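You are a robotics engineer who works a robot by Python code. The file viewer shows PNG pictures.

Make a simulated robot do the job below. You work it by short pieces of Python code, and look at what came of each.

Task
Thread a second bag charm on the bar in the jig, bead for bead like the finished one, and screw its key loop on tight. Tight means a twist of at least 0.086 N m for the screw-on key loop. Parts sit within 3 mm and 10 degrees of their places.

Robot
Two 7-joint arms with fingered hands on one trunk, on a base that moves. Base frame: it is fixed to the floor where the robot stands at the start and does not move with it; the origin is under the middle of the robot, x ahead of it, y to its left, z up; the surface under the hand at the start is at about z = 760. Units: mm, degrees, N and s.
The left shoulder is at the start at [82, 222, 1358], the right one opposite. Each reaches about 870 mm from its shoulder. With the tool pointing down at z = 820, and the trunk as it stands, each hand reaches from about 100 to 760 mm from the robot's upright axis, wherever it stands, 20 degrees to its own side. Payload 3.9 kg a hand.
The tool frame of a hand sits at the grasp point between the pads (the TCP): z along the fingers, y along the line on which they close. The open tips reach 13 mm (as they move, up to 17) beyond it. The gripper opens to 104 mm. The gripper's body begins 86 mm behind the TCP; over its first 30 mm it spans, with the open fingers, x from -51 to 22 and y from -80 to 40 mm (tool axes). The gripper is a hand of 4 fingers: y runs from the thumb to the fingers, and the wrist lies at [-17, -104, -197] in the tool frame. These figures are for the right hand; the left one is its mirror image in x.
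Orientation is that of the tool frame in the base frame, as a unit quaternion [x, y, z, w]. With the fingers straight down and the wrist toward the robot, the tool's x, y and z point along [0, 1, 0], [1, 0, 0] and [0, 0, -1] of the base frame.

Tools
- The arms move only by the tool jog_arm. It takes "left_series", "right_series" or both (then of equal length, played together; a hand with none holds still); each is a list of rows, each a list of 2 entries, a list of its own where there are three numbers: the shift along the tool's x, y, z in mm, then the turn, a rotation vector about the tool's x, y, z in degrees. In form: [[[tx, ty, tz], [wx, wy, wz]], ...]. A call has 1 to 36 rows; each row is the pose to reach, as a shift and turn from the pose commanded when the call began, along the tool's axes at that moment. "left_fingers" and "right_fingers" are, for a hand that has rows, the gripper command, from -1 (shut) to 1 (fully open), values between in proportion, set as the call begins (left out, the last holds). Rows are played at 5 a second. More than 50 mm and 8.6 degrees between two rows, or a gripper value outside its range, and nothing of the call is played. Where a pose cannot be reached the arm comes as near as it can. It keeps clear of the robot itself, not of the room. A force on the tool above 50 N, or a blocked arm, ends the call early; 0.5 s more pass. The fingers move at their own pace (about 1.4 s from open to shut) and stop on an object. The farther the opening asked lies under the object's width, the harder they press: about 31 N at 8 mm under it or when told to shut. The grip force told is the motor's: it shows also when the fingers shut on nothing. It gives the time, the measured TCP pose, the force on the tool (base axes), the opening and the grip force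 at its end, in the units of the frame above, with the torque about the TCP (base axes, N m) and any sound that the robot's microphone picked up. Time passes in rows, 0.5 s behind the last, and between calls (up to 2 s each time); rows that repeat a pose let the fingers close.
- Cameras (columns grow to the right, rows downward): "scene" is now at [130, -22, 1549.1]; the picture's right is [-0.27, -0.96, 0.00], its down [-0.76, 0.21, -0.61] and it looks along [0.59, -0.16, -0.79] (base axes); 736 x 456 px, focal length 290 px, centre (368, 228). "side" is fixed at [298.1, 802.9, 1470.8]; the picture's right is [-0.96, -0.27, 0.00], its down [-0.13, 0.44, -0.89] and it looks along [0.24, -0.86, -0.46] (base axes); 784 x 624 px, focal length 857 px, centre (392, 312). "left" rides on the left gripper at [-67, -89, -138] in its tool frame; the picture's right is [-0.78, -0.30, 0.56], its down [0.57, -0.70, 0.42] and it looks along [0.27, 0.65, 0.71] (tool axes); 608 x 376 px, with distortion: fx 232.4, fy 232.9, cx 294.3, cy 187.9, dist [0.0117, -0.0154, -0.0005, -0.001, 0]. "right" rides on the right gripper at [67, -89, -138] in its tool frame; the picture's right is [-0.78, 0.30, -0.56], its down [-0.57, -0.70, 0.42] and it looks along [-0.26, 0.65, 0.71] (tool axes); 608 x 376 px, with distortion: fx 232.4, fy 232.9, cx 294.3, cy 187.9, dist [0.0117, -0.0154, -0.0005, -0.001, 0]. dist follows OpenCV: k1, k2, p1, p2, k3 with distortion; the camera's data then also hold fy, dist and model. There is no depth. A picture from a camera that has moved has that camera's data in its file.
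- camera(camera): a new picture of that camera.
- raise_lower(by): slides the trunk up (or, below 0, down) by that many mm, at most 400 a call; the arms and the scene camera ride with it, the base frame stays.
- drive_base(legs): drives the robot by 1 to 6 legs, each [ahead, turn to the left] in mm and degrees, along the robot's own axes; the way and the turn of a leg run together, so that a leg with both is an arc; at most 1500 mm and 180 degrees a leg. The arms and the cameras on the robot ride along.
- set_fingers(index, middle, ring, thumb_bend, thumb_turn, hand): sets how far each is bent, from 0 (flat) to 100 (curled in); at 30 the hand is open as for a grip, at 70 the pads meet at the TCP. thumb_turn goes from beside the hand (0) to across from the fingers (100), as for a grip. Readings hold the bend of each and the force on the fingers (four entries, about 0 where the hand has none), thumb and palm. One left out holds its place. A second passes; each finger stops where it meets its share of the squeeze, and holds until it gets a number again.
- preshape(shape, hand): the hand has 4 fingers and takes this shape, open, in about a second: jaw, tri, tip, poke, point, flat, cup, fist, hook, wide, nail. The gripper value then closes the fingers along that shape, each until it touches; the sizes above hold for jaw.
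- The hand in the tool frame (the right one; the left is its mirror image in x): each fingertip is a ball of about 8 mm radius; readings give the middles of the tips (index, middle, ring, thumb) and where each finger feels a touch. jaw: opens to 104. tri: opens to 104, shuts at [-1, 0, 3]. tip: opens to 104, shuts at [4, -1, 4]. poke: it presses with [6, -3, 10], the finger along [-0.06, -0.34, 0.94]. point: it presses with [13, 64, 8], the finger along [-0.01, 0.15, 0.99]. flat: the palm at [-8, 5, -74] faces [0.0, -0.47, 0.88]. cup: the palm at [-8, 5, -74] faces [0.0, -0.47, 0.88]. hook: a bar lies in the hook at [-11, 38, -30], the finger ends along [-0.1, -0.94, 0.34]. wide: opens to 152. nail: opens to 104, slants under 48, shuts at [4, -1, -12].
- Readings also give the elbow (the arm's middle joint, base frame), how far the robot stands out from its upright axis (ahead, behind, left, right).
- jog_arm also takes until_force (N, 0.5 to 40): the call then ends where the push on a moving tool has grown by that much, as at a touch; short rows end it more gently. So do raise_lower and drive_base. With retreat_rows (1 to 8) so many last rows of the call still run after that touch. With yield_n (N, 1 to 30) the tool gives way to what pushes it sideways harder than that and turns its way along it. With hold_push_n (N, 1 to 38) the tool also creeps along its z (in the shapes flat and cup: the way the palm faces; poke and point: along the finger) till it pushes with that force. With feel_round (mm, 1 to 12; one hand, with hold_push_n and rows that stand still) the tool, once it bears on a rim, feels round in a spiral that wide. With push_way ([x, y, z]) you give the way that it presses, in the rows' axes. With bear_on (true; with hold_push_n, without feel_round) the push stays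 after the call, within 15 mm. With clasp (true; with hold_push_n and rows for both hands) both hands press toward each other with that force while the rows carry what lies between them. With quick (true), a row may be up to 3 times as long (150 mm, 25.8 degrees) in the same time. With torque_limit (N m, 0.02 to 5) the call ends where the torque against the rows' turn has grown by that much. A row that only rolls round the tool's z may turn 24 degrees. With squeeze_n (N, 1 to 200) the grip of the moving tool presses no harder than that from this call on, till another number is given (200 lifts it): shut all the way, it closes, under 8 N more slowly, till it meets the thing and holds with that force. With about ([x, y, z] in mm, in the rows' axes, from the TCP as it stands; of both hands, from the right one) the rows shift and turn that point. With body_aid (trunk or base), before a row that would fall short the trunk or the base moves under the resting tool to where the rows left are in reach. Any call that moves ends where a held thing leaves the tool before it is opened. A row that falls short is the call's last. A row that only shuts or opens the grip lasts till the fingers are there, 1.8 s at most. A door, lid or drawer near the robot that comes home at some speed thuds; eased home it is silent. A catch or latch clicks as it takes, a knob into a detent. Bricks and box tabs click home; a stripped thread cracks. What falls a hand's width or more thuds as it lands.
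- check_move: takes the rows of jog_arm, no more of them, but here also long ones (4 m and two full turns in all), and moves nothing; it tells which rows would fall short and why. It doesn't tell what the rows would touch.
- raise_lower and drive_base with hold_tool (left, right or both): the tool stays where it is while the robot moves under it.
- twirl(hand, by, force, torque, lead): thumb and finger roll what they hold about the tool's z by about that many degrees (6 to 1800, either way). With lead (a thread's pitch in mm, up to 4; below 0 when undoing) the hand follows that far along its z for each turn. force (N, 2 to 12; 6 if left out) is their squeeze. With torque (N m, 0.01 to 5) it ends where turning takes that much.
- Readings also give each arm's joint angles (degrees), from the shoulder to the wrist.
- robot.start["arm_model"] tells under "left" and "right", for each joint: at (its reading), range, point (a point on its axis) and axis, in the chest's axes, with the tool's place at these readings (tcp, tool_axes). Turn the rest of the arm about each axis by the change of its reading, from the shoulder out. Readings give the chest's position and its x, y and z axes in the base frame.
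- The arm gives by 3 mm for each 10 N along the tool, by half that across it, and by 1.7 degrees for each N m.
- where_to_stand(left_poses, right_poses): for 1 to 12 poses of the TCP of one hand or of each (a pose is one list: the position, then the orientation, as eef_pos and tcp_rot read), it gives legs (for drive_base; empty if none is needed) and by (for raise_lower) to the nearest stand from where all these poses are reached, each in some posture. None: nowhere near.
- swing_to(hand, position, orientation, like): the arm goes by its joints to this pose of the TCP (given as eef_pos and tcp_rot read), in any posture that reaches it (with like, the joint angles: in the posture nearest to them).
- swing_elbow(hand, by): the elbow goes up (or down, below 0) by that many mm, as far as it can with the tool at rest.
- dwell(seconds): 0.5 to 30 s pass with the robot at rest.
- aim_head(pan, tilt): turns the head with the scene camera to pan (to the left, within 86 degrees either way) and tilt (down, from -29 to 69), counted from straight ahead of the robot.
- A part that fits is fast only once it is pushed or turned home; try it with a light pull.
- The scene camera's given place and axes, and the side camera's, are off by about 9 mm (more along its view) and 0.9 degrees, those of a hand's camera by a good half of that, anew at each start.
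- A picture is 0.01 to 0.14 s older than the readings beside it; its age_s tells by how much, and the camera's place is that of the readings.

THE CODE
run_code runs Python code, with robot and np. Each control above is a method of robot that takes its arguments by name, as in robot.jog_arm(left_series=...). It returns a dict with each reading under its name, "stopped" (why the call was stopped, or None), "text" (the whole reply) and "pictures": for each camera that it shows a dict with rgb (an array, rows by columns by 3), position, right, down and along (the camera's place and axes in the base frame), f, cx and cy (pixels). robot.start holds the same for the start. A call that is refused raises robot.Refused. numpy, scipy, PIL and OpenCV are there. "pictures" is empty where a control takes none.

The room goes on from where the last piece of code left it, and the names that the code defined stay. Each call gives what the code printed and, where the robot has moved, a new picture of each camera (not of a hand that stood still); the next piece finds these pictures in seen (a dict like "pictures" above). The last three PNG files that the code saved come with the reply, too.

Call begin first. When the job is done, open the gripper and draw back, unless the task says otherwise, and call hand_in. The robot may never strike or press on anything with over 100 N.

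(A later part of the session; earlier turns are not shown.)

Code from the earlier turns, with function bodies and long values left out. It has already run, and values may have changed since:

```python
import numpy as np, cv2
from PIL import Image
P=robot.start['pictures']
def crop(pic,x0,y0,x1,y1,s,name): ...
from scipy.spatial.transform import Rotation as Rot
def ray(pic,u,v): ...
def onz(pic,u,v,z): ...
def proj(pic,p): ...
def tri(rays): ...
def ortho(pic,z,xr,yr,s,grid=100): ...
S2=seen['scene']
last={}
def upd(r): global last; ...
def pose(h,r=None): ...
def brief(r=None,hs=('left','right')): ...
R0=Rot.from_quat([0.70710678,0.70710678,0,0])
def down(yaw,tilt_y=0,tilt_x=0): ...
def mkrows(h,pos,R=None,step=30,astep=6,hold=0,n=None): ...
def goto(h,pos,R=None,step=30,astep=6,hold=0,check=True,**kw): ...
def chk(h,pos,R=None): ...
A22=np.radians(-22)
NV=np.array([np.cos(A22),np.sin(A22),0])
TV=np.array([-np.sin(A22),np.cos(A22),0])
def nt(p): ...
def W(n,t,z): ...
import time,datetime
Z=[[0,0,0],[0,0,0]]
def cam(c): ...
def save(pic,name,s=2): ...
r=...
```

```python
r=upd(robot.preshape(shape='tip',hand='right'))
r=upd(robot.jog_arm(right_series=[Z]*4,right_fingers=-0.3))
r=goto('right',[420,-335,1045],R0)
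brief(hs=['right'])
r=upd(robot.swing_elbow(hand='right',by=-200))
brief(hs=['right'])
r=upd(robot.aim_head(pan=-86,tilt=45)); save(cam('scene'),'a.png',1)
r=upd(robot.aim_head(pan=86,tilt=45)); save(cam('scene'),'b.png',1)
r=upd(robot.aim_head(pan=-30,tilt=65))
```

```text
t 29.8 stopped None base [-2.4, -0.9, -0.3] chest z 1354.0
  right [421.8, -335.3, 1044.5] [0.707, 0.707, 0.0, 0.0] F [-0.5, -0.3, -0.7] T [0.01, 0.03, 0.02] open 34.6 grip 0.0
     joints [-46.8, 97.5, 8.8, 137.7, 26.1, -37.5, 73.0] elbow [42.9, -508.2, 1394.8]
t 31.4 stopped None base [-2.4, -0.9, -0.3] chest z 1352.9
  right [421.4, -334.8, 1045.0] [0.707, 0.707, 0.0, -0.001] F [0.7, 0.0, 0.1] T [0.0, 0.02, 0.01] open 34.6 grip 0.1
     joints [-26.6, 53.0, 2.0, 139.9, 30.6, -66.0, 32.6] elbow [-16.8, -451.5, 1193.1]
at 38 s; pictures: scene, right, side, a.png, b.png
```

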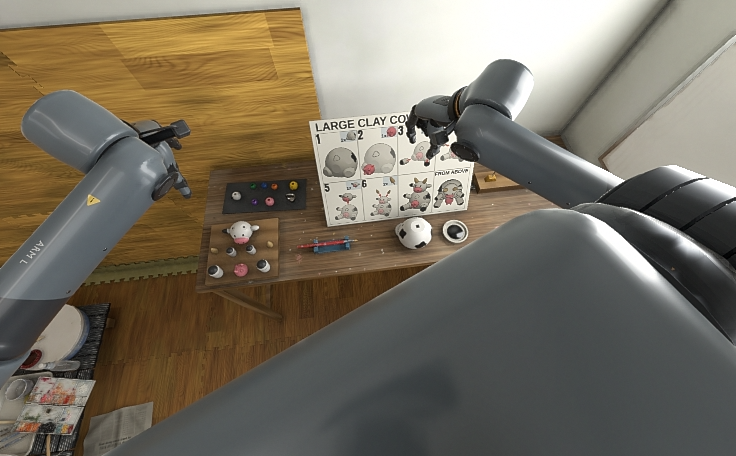

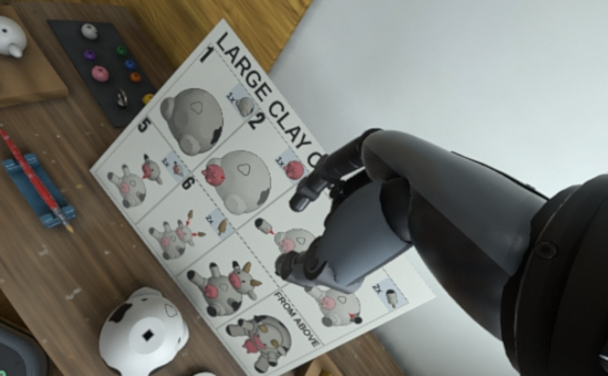

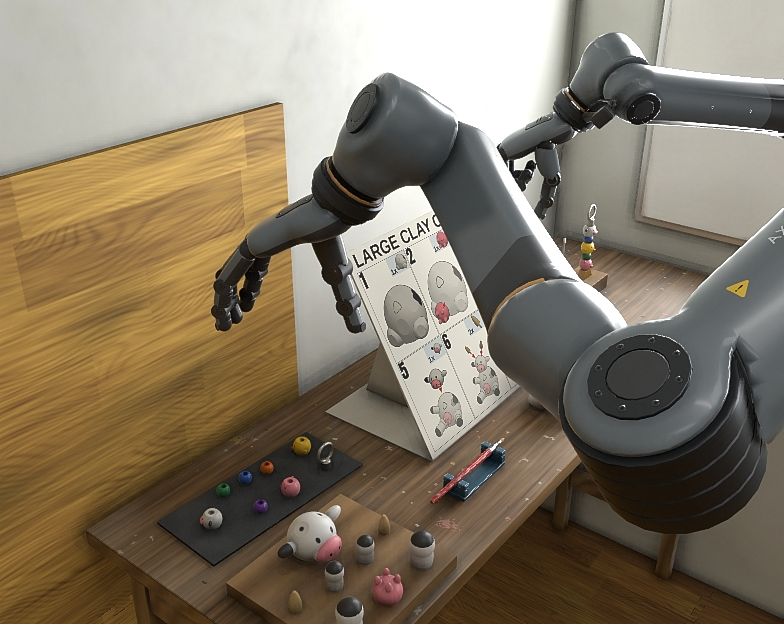

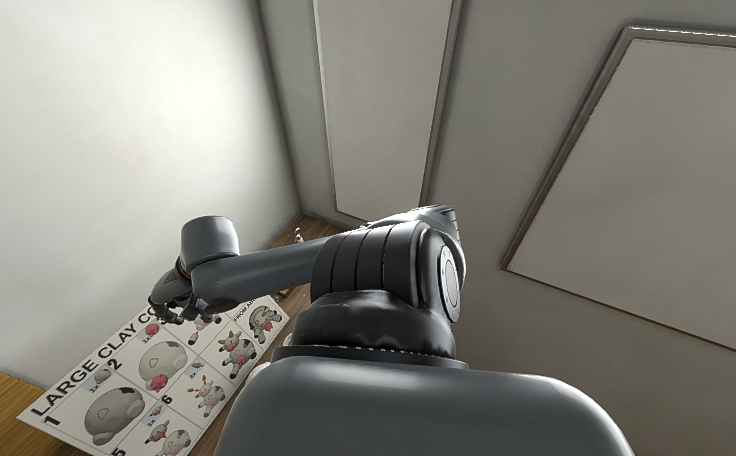

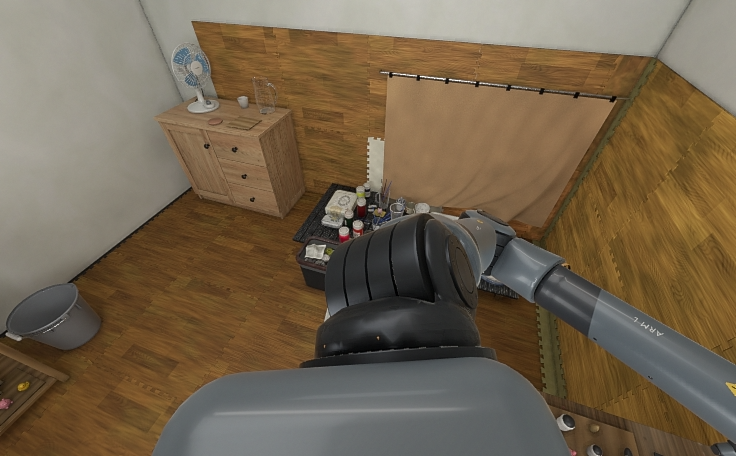

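```python
r=goto('left',[520,170,1090],R0)
r=upd(robot.drive_base(legs=[[0,-32]]))
brief()
r=upd(robot.aim_head(pan=-25,tilt=48))
print(nt(pose('right')[0]))
chk('right',W(520,-450,1040),down(-22))
```

```text
!! goto left err [-1.5 -1.6  1.3] 0.11 None
t 41.3 stopped None base [-0.1, 0.2, -32.0] chest z 1353.3
  left [530.7, -133.1, 1090.7] [0.875, 0.485, 0.0, 0.0] F [0.2, 0.1, 0.6] T [0.01, 0.01, 0.0] open 103.3 grip 0.1
     joints [24.4, 57.5, -39.5, 131.4, 27.7, -82.2, 62.6] elbow [403.9, 274.4, 1212.7]
  right [179.4, -507.6, 1046.1] [0.874, 0.485, 0.0, 0.0] F [-0.1, 0.6, 0.0] T [-0.01, -0.03, -0.04] open 34.6 grip 0.1
     joints [-26.6, 53.2, 2.0, 139.9, 30.5, -65.9, 32.8] elbow [-253.7, -373.4, 1195.2]
[ 356.34 -403.6  1045.9 ]
every row is in reach
right fingertips at the last pose, as now bent (base frame): [[338.0, -613.0, 1036.0], [304.0, -620.0, 1086.0], [294.0, -637.0, 1094.0], [287.0, -602.0, 1037.0]]
at 42 s; pictures: scene, right, left, side
```

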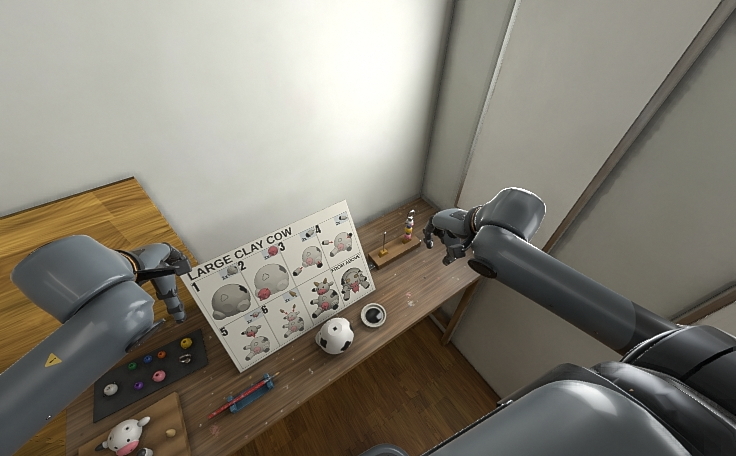

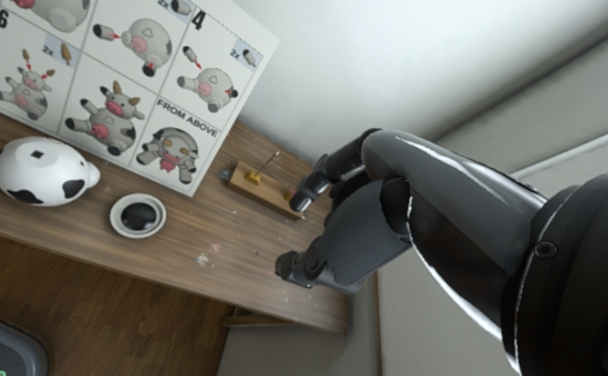

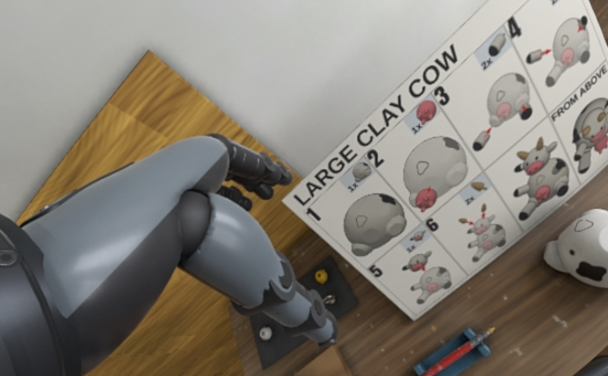

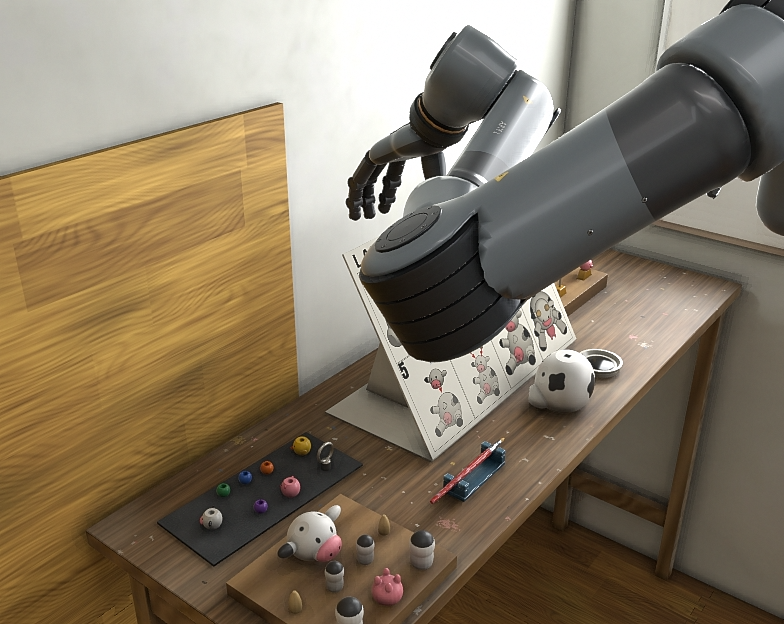

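```python
VIEWS=[]
def snap(h='right',tag='',n=1):
    pics=[cam(h) for _ in range(n)]
    pic=dict(pics[-1])
    if n>1: pic['rgb']=np.mean([p['rgb'].astype(np.float32) for p in pics],0).round().astype(np.uint8)
    pic['tcp']=np.array(last[h+'_eef_pos']);pic['q']=np.array(last[h+'_tcp_rot']);pic['tips']=np.array(last[h+'_fingertips']);pic['tag']=tag;pic['hand']=h
    VIEWS.append(pic); pic['i']=len(VIEWS)-1
    return pic
def zoom(pic,c,half,s,grid=True):
    x0=int(round(c[0]))-half[0];y0=int(round(c[1]))-half[1]
    w,h=2*half[0]*s,2*half[1]*s
    M=np.array([[1/s,0,x0+0.5/s-0.5],[0,1/s,y0+0.5/s-0.5]])
    im=cv2.warpAffine(np.ascontiguousarray(pic['rgb']),M,(w,h),flags=cv2.INTER_CUBIC|cv2.WARP_INVERSE_MAP)
    if grid:
        for u in range((x0//10+1)*10,x0+2*half[0],10):
            j=int((u-x0+0.5)*s); cv2.line(im,(j,0),(j,6),(255,255,0),1); cv2.putText(im,str(u),(j-10,17),0,0.35,(255,255,0))
        for v in range((y0//10+1)*10,y0+2*half[1],10):
            i=int((v-y0+0.5)*s); cv2.line(im,(0,i),(6,i),(255,255,0),1); cv2.putText(im,str(v),(8,i+4),0,0.35,(255,255,0))
    return im,(x0,y0,s)
v=snap('right','far')
r=goto('right',W(470,-570,940),down(-40),hold=2)
brief(hs=['right'])
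v=snap('right','jig',3)
save(v,'a.png')
print(proj(v,W(580,-427,897)),proj(v,W(580,-520,850)))
```

```text
!! goto right err [-2.45 -0.34  1.2 ] 0.19 None
t 45.3 stopped None base [-0.1, 0.2, -32.0] chest z 1354.1
  right [219.8, -704.9, 941.2] [0.907, 0.422, 0.001, 0.001] F [0.0, 0.7, -0.6] T [-0.04, 0.02, 0.0] open 34.6 grip 0.1
     joints [1.5, 50.9, -8.7, 91.8, 38.6, -50.3, 20.2] elbow [-146.6, -431.9, 1167.5]
[134.1  86.9] [220.63 156.75]
at 45 s; pictures: scene, right, side, a.png
```

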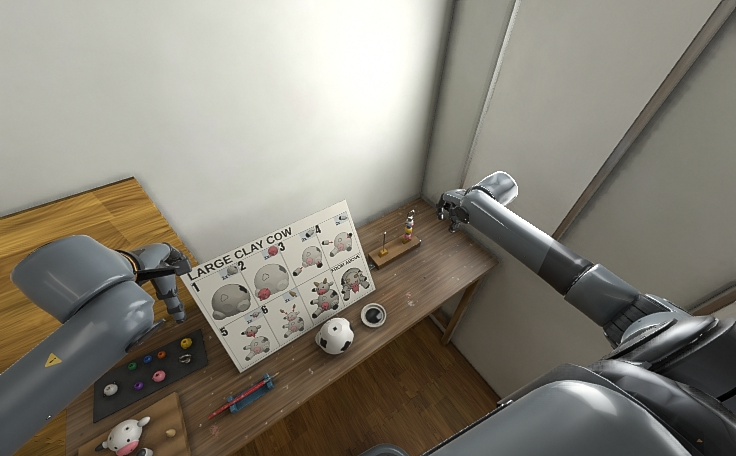

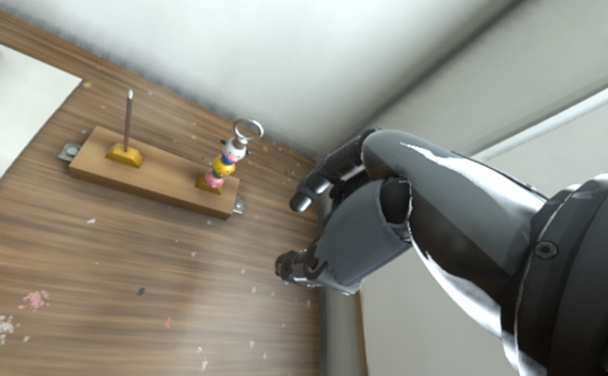

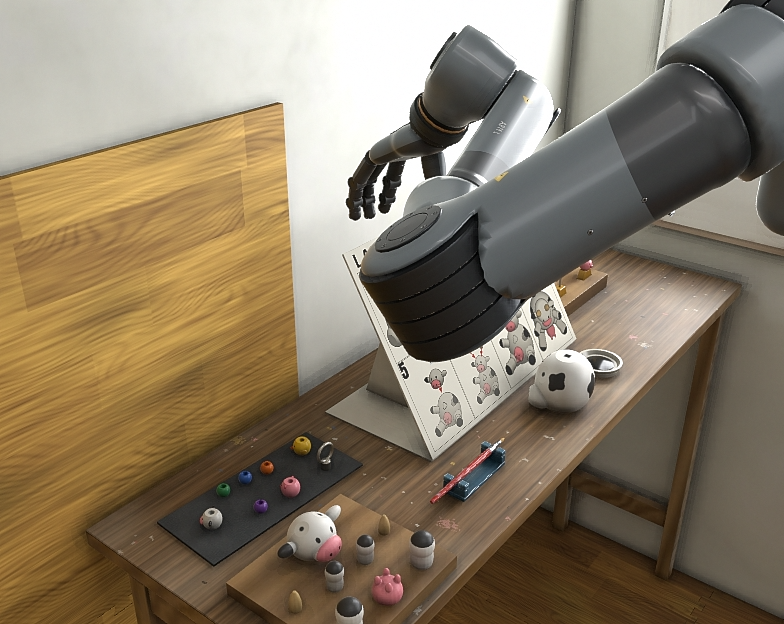

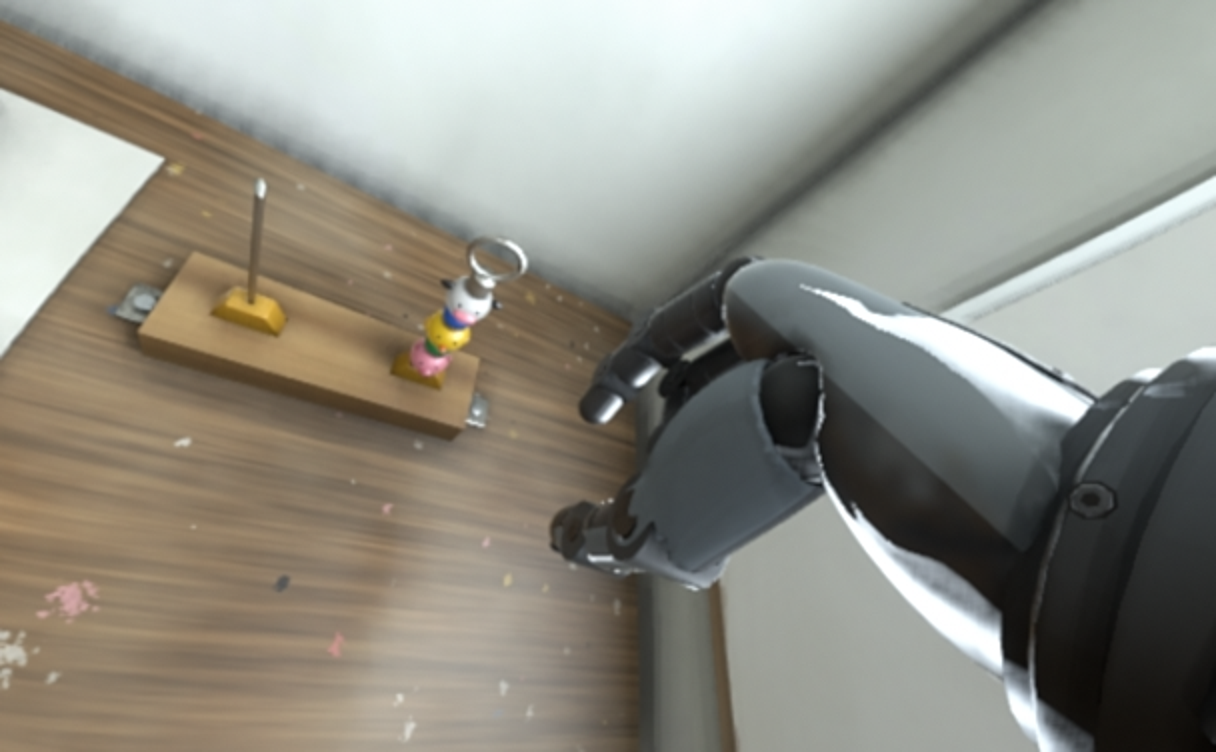

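```python
v1=v
r=goto('right',W(480,-560,840),down(-40),hold=2); v2=snap('right','jig',3)
r=goto('right',W(480,-470,900),down(-22),hold=2); v3=snap('right','jig',3)
save(v2,'a.png'); save(v3,'b.png')
im,_=zoom(v2,proj(v2,W(580,-528,860)),(60,60),8); Image.fromarray(im).save('c.png')
brief(hs=['right'])
```

```text
!! goto right err [-0.97 -0.57 -4.5 ] 0.26 None
t 48.2 stopped None base [-0.1, 0.2, -32.0] chest z 1354.1
  right [269.4, -615.2, 900.1] [0.828, 0.561, 0.0, 0.001] F [0.0, -0.1, 0.0] T [-0.01, 0.05, 0.0] open 34.6 grip 0.1
     joints [2.1, 48.4, -18.0, 95.8, 40.9, -45.8, 9.5] elbow [-136.7, -425.8, 1157.3]
at 48 s; pictures: scene, right, side, a.png, b.png, c.png
```

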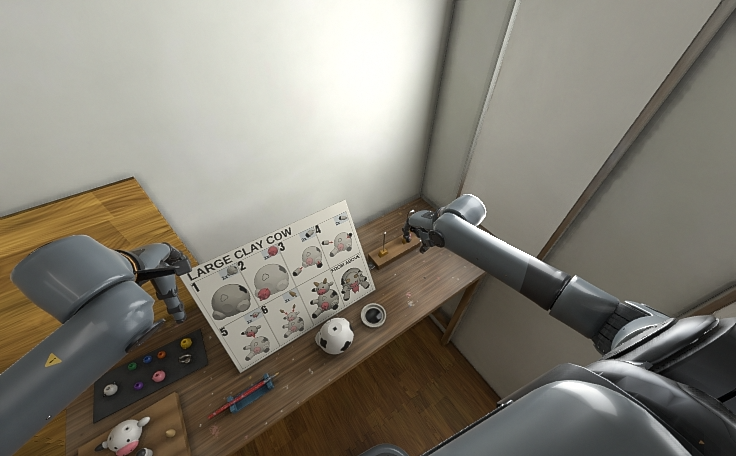

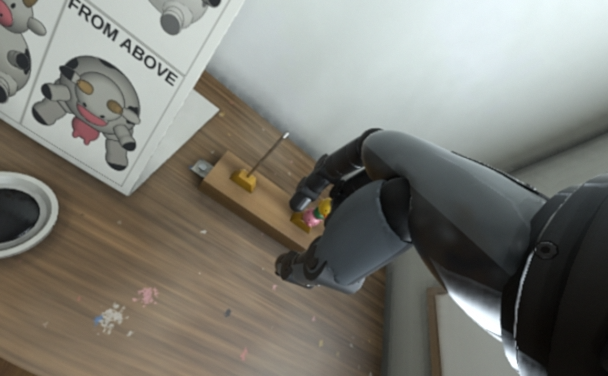

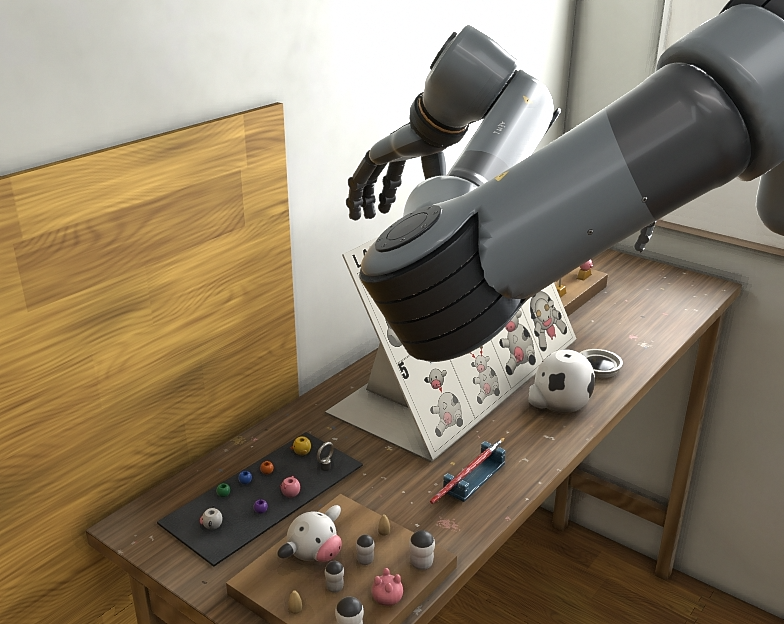

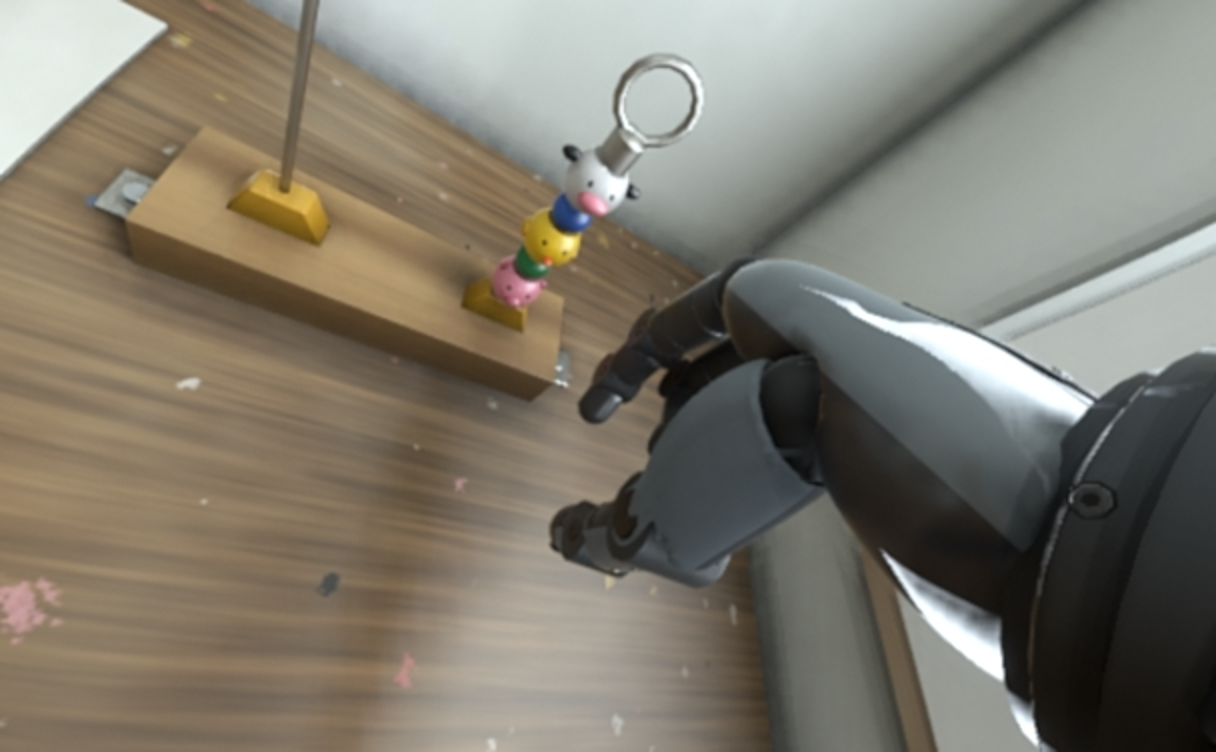

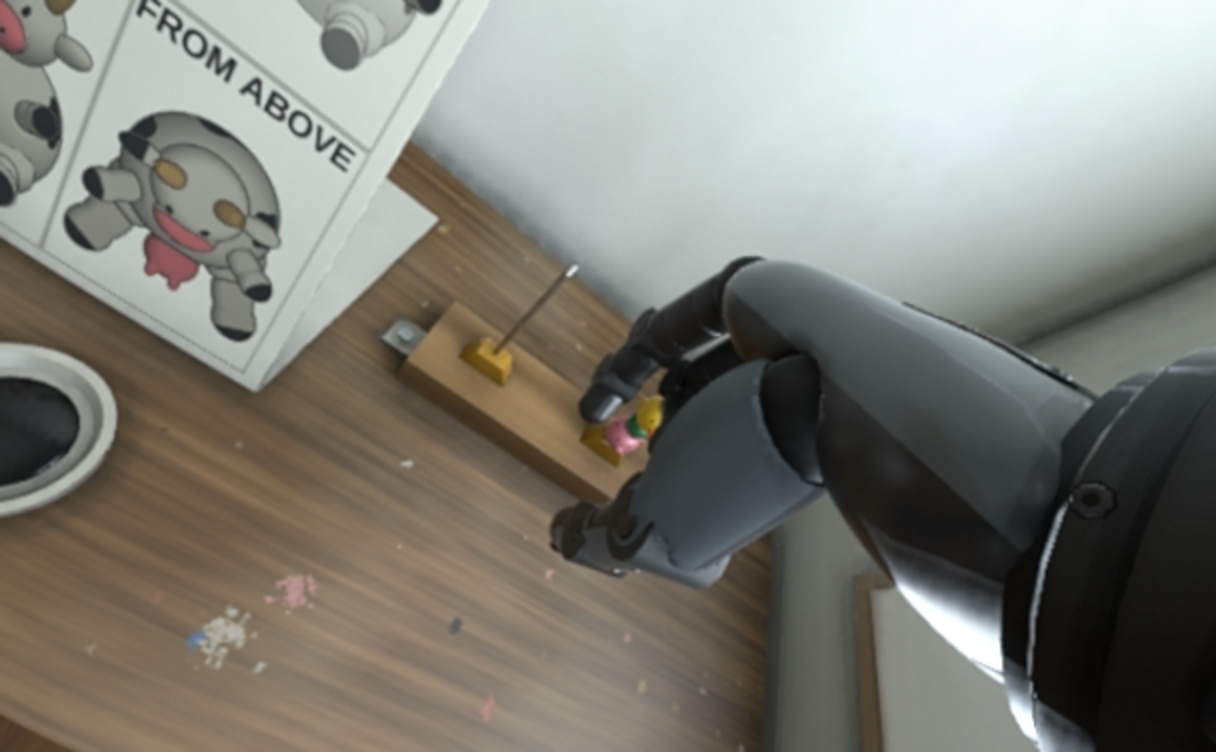

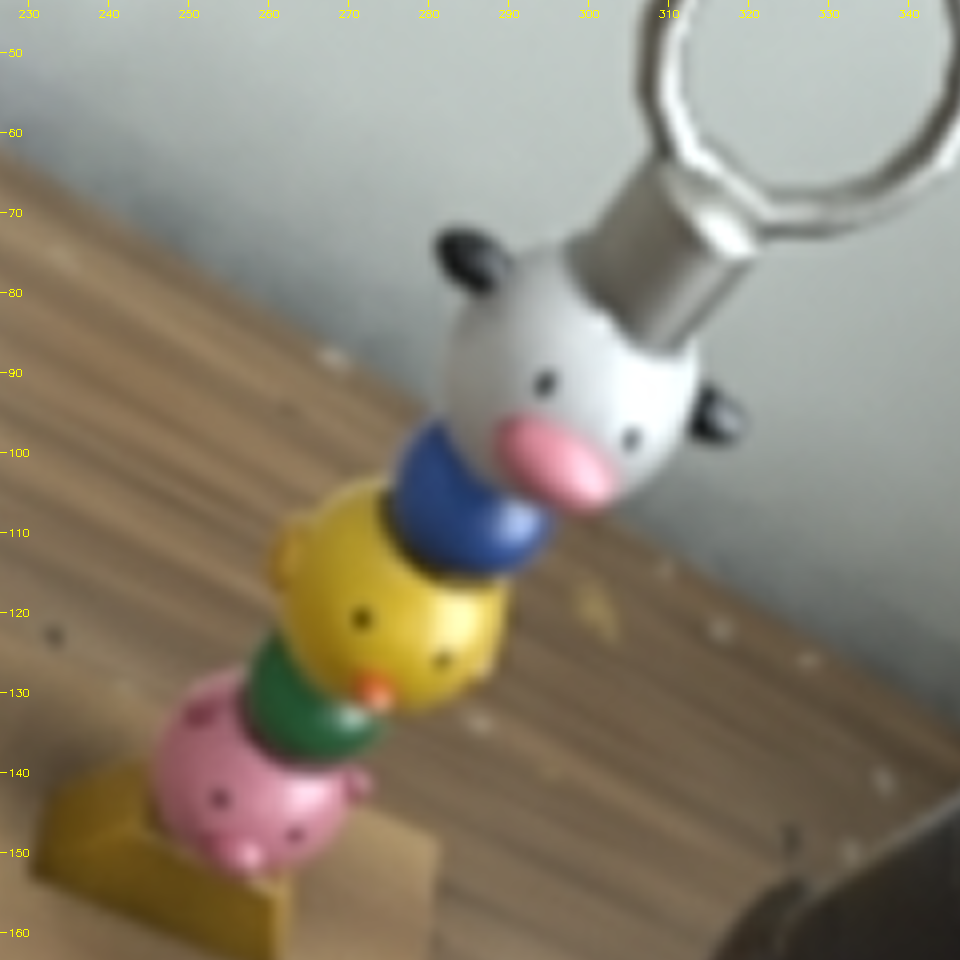

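```python
OB=dict(bar=np.array([580,-427,897.]),fin=np.array([580,-528,945.]),sign_t=(-352,82))
def hand_pts(h='right'):
    pts=[((4,-1,4),12),((8,20,4),10),((0,-22,3),10),((10,40,-20),13),((11,55,-45),14),((11,45,-75),16),((-11,50,-50),14),((-35,50,-50),16),((-11,20,-30),12),((-35,20,-35),14),((-30,-8,-54),10),((-11,-3,-46),10),
         ((0,-42,-20),16),((0,-48,-55),22),((-5,-35,-95),30),((-12,10,-100),38),((-17,-55,-140),45),((67,-89,-138),30),((-17,-104,-197),62),((-17,-125,-245),62)]
    P=np.array([p for p,_ in pts],float); Rr=np.array([q for _,q in pts],float)
    if h=='left': P[:,0]*=-1
    return P,Rr
def obst(p):
    n,t,z=p
    d={'table':z-760,'back':745-n,'rwall':t+705}
    a=np.array([n,z]);A=np.array([492,760.]);B=np.array([645,1024.]);C=np.array([690,760.])
    def seg(a,A,B):
        s=np.clip((a-A)@(B-A)/((B-A)@(B-A)),0,1);return np.linalg.norm(a-A-s*(B-A))
    inside=cv2.pointPolygonTest(np.array([A,B,C],np.float32),(float(n),float(z)),False)>=0
    d2=0 if inside else min(seg(a,A,B),seg(a,B,C))
    dt=max(OB['sign_t'][0]-t,t-OB['sign_t'][1],0)
    d['sign']=np.hypot(d2,dt)
    f=OB['fin'];d['fin']=np.hypot(np.hypot(n-f[0],t-f[1]),max(z-f[2]+15,0))-17
    b=OB['bar'];d['bar']=np.hypot(np.hypot(n-b[0],t-b[1]),max(z-b[2],0))-3
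    d['cow']=np.linalg.norm(np.array([n,t,z])-np.array([425,-160,800]))-62
    d['cowhead']=np.linalg.norm(np.array([n,t,z])-np.array([495,320,800]))-45
    return d
def clear(pos,R,h='right',skip=()):
    Pp,Rr=hand_pts(h); out={}
    for p,rr in zip(np.array(pos)+R.apply(Pp),Rr):
        for k,x in obst(nt(p)).items():
            if k in skip: continue
            out[k]=min(out.get(k,1e9),x-rr)
    return out
def pathclear(pos,R,h='right',skip=()):
    p0,Ra=pose(h); w=(Ra.inv()*R).as_rotvec(); out={}
    for s in np.linspace(0,1,13):
        for k,x in clear(p0+s*(np.array(pos)-p0),Ra*Rot.from_rotvec(w*s),h,skip).items(): out[k]=min(out.get(k,1e9),x)
    return {k:int(round(x)) for k,x in sorted(out.items(),key=lambda a:a[1])[:3]}
def settle(h='right',n=4):
    return upd(robot.jog_arm(**{h+'_series':[Z]*n}))
def safe(pos,R,h='right',margin=15,skip=(),**kw):
    c=pathclear(pos,R,h,skip)
    assert min(c.values())>=margin,c
    t=robot.check_move(**{h+'_series':mkrows(h,pos,R,60,12)})['text']
    assert t.startswith('every row'),t
    return goto(h,pos,R,**kw)
cal=[(470,-480,880,-22,20,0),(480,-520,880,-50,20,0),(470,-500,890,-70,0,0),(450,-540,880,-45,-20,0),(460,-520,880,-22,-20,-15),(440,-500,900,-22,0,20),(470,-500,880,-22,0,-22),(470,-480,880,10,0,-10),(470,-480,960,-10,0,0)]
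for n_,t_,z_,yw,ty,tx in cal:
    pos=W(n_,t_,z_);R=down(yw,ty,tx)
    print(n_,t_,z_,yw,ty,tx,pathclear(pos,R),robot.check_move(right_series=mkrows('right',pos,R,60,12))['text'][:60].replace('\n',' '), 'up in tool',R.inv().apply([0,0,1]))
```

```text
470 -480 880 -22 20 0 {'fin': 23, 'bar': 56, 'rwall': 63} every row is in reach right fingertips at the last pose, as  up in tool [ 0.34  0.   -0.94]
480 -520 880 -50 20 0 {'fin': 18, 'bar': 56, 'rwall': 94} every row is in reach right fingertips at the last pose, as  up in tool [ 0.34  0.   -0.94]
470 -500 890 -70 0 0 {'fin': 26, 'bar': 56, 'sign': 106} every row is in reach right fingertips at the last pose, as  up in tool [ 0.  0. -1.]
450 -540 880 -45 -20 0 {'fin': 26, 'bar': 56, 'table': 103} every row is in reach right fingertips at the last pose, as  up in tool [-0.34 -0.   -0.94]
460 -520 880 -22 -20 -15 {'fin': 26, 'bar': 56, 'table': 102} every row is in reach right fingertips at the last pose, as  up in tool [-0.34  0.24 -0.91]
440 -500 900 -22 0 20 {'fin': 26, 'bar': 56, 'sign': 106} every row is in reach right fingertips at the last pose, as  up in tool [ 0.   -0.34 -0.94]
470 -500 880 -22 0 -22 {'fin': 26, 'bar': 56, 'table': 99} every row is in reach right fingertips at the last pose, as  up in tool [ 0.    0.37 -0.93]
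470 -480 880 10 0 -10 {'fin': 26, 'bar': 56, 'rwall': 61} every row is in reach right fingertips at the last pose, as  up in tool [-0.    0.17 -0.98]
470 -480 960 -10 0 0 {'fin': 26, 'bar': 56, 'sign': 106} every row is in reach right fingertips at the last pose, as  up in tool [ 0.  0. -1.]
at 48 s; pictures: scene, side
```

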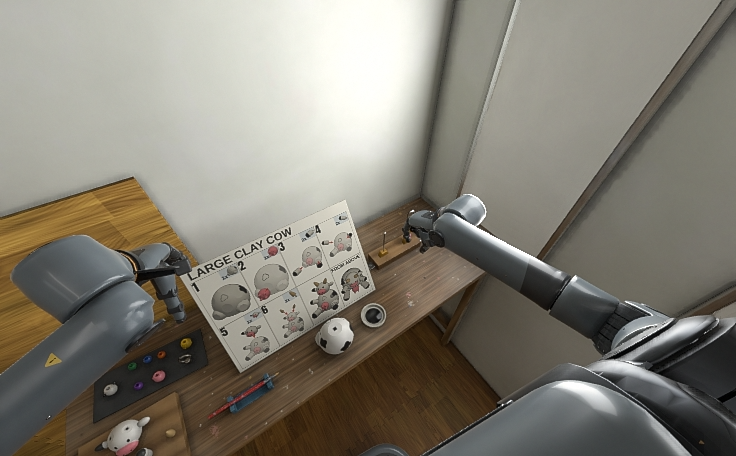

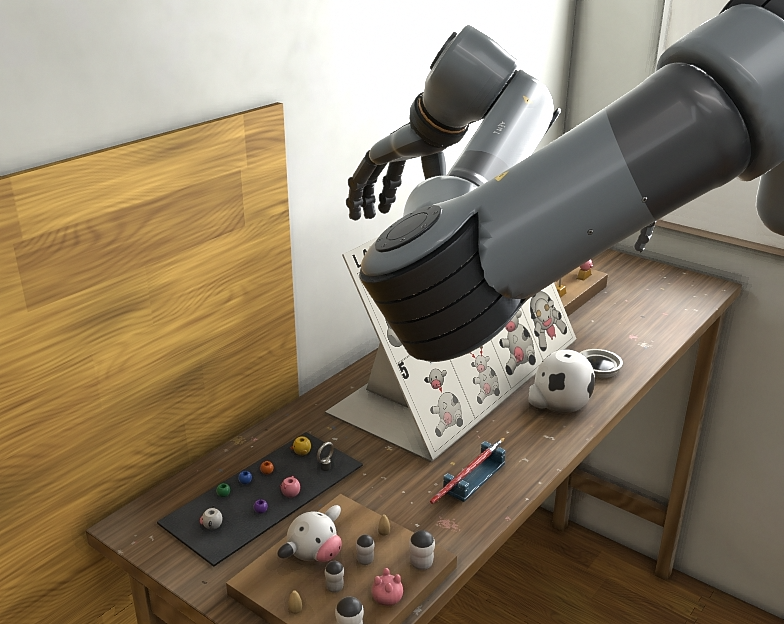

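```python
CV=[v1,v2,v3]
for n_,t_,z_,yw,ty,tx in cal:
    pos=W(n_-15,t_,z_);R=down(yw,ty,tx)
    safe(pos,R,step=25,astep=5,hold=3); settle(n=3)
    CV.append(snap('right','cal',2))
    print(nt(pose('right')[0]),last['right_elbow'],nt(np.array(last['right_elbow'])),last['right_force'])
mos=np.vstack([np.hstack([c['rgb'] for c in CV[3+3*i:6+3*i]]) for i in range(3)])
Image.fromarray(mos).save('a.png')
```

```text
!! goto right err [ 1.04 -0.31  4.1 ] 0.33 None
[ 456.3  -479.91  884.1 ] [-140.6, -433.7, 1166.1] [  32.1  -454.79 1166.1 ] [-0.7, -0.5, 0.1]
[ 464.55 -518.75  879.  ] [-148.8, -403.5, 1138.8] [  13.19 -429.86 1138.8 ] [-0.1, 0.2, 0.3]
[ 455.2  -499.34  890.3 ] [-117.9, -364.4, 1103.4] [  27.19 -382.03 1103.4 ] [-0.5, -1.1, -0.1]
[ 434.14 -541.17  878.9 ] [-141.6, -401.1, 1137.2] [  18.97 -424.94 1137.2 ] [-0.3, 1.1, 0.0]
[ 444.88 -520.77  879.4 ] [-192.4, -390.7, 1152.3] [ -32.03 -434.33 1152.3 ] [0.8, 0.0, -0.4]
!! goto right err [ 1.05  1.7  -1.9 ] 0.19 None
[ 425.56 -498.05  897.9 ] [-125.8, -494.5, 1250.8] [  68.6  -505.62 1250.8 ] [0.0, 0.0, -0.7]
[ 453.77 -499.27  881.7 ] [-195.9, -406.8, 1170.1] [ -29.25 -450.56 1170.1 ] [-0.7, -0.6, -0.5]
!! goto right err [-1.06 -2.71  0.7 ] 0.1 None
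[ 455.24 -482.61  880.5 ] [-95.3, -513.5, 1298.3] [ 104.   -511.81 1298.3 ] [-1.0, 0.0, -0.8]
!! goto right err [1.74 0.99 1.8 ] 0.28 None
[ 456.22 -478.11  961.8 ] [-101.2, -513.7, 1392.3] [  98.6 -514.2 1392.3] [0.7, -0.6, 0.4]
at 73 s; pictures: scene, right, side, a.png
```

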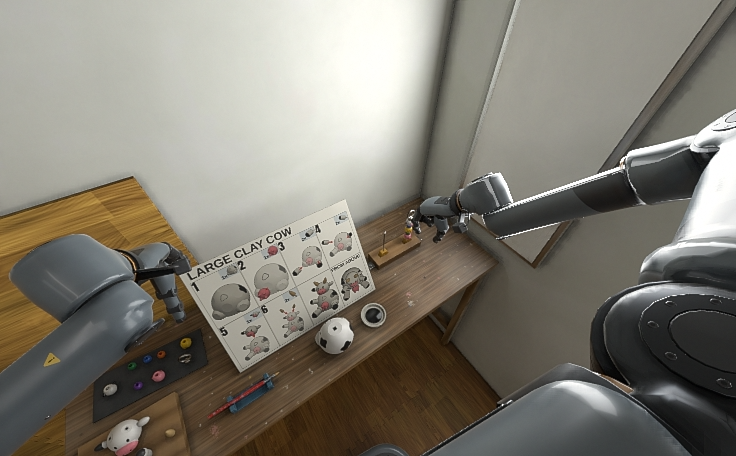

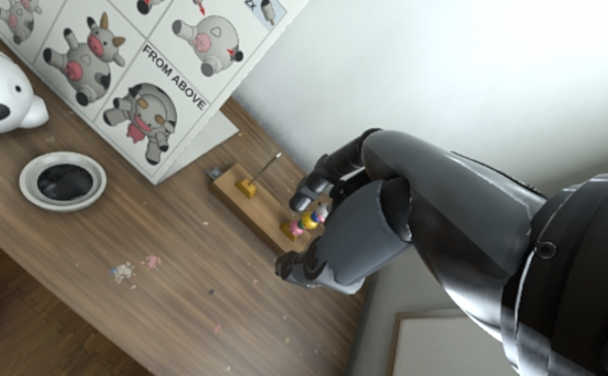

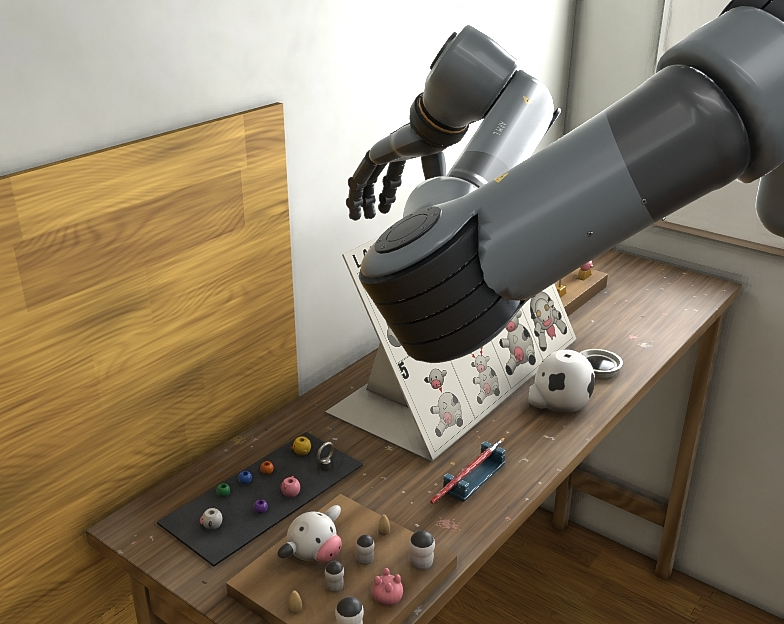

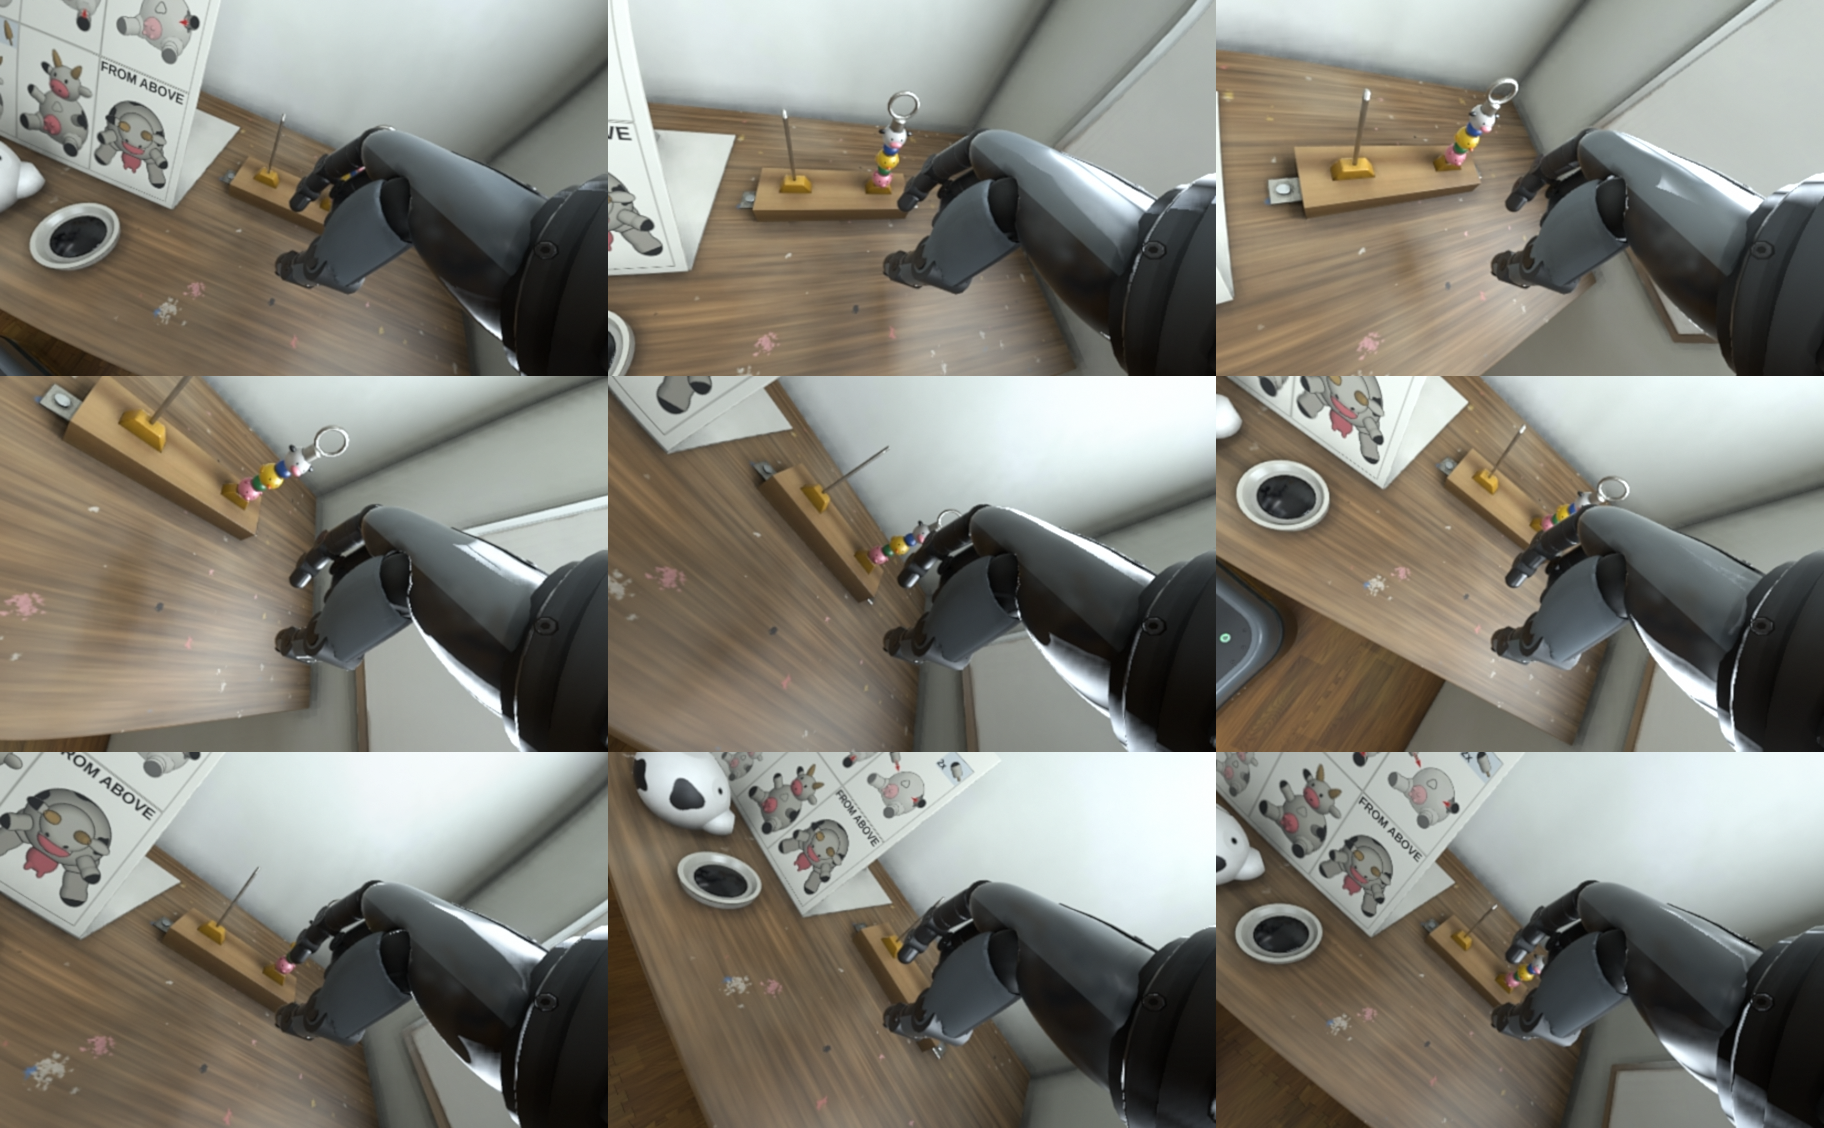

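```python
CAL={'right':np.zeros(6),'left':np.zeros(6)}
def campose(pic,c=None):
    Rm=np.array([pic['right'],pic['down'],pic['along']],float).T
    U,_,Vt=np.linalg.svd(Rm);Rm=U@Vt
    o=np.array(pic['position'],float)
    if c is None: c=CAL.get(pic.get('hand'),np.zeros(6))
    return o+Rm@c[:3],Rm@Rot.from_rotvec(c[3:6],degrees=True).as_matrix()
def PJ(pic,Pw,c=None):
    o,Rm=campose(pic,c); C=(np.asarray(Pw,float)-o)@Rm
    x=C[...,0]/C[...,2];y=C[...,1]/C[...,2]
    k1,k2,p1,p2,k3=pic['dist'];r2=x*x+y*y;f=1+k1*r2+k2*r2*r2
    xd=x*f+2*p1*x*y+p2*(r2+2*x*x);yd=y*f+p1*(r2+2*y*y)+2*p2*x*y
    uv=np.stack([pic['cx']+pic['f']*xd,pic['cy']+pic['fy']*yd],-1)
    bad=(C[...,2]<=0)|(r2>3.5)
    return np.where(bad[...,None],-1000.,uv)
def RAY(pic,uv,c=None):
    K=np.array([[pic['f'],0,pic['cx']],[0,pic['fy'],pic['cy']],[0,0,1]])
    x,y=cv2.undistortPointsIter(np.array([[uv]],float),K,np.array(pic['dist']),None,None,(3,30,1e-9)).ravel()
    o,Rm=campose(pic,c); d=Rm@np.array([x,y,1]); return o,d/np.linalg.norm(d)
def ONZ(pic,uv,z):
    o,d=RAY(pic,uv); return o+d*(z-o[2])/d[2]
def patch(pic,c0,e1,e2,half,s,c=None,src=None):
    a=np.arange(-half[0],half[0]+1)*s;b=np.arange(-half[1],half[1]+1)*s
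    Pw=np.array(c0)+a[None,:,None]*e1+b[:,None,None]*e2
    uv=PJ(pic,Pw,c).astype(np.float32)
    return cv2.remap(np.ascontiguousarray(pic['rgb'] if src is None else src),uv[...,0],uv[...,1],cv2.INTER_CUBIC),uv
HM=np.zeros((376,608),np.uint8)
cv2.fillPoly(HM,[np.array([(284,205),(318,150),(372,122),(450,145),(545,190),(608,165),(608,376),(505,376),(495,345),(415,255),(365,300),(272,282),(270,255),(315,230),(325,205),(300,218)])],255)
ims=[]
for c in (CV[0],CV[4],CV[5],CV[11]):
    im,_=patch(c,W(540,-480,760),-TV,-NV,(330,280),0.75)
    for t_ in range(-700,-230,50):
        j=int(330+(-480-t_)/0.75); cv2.line(im,(j,0),(j,10),(255,255,0)); cv2.putText(im,str(t_),(j-15,22),0,0.4,(255,0,0))
    for n_ in range(350,750,50):
        i=int(280+(540-n_)/0.75); cv2.line(im,(0,i),(10,i),(255,255,0)); cv2.putText(im,str(n_),(12,i+4),0,0.4,(255,0,0))
    ims.append(im)
Image.fromarray(np.vstack([np.hstack(ims[:2]),np.hstack(ims[2:])])).save('a.png')
```

```text
at 73 s; pictures: a.png
```

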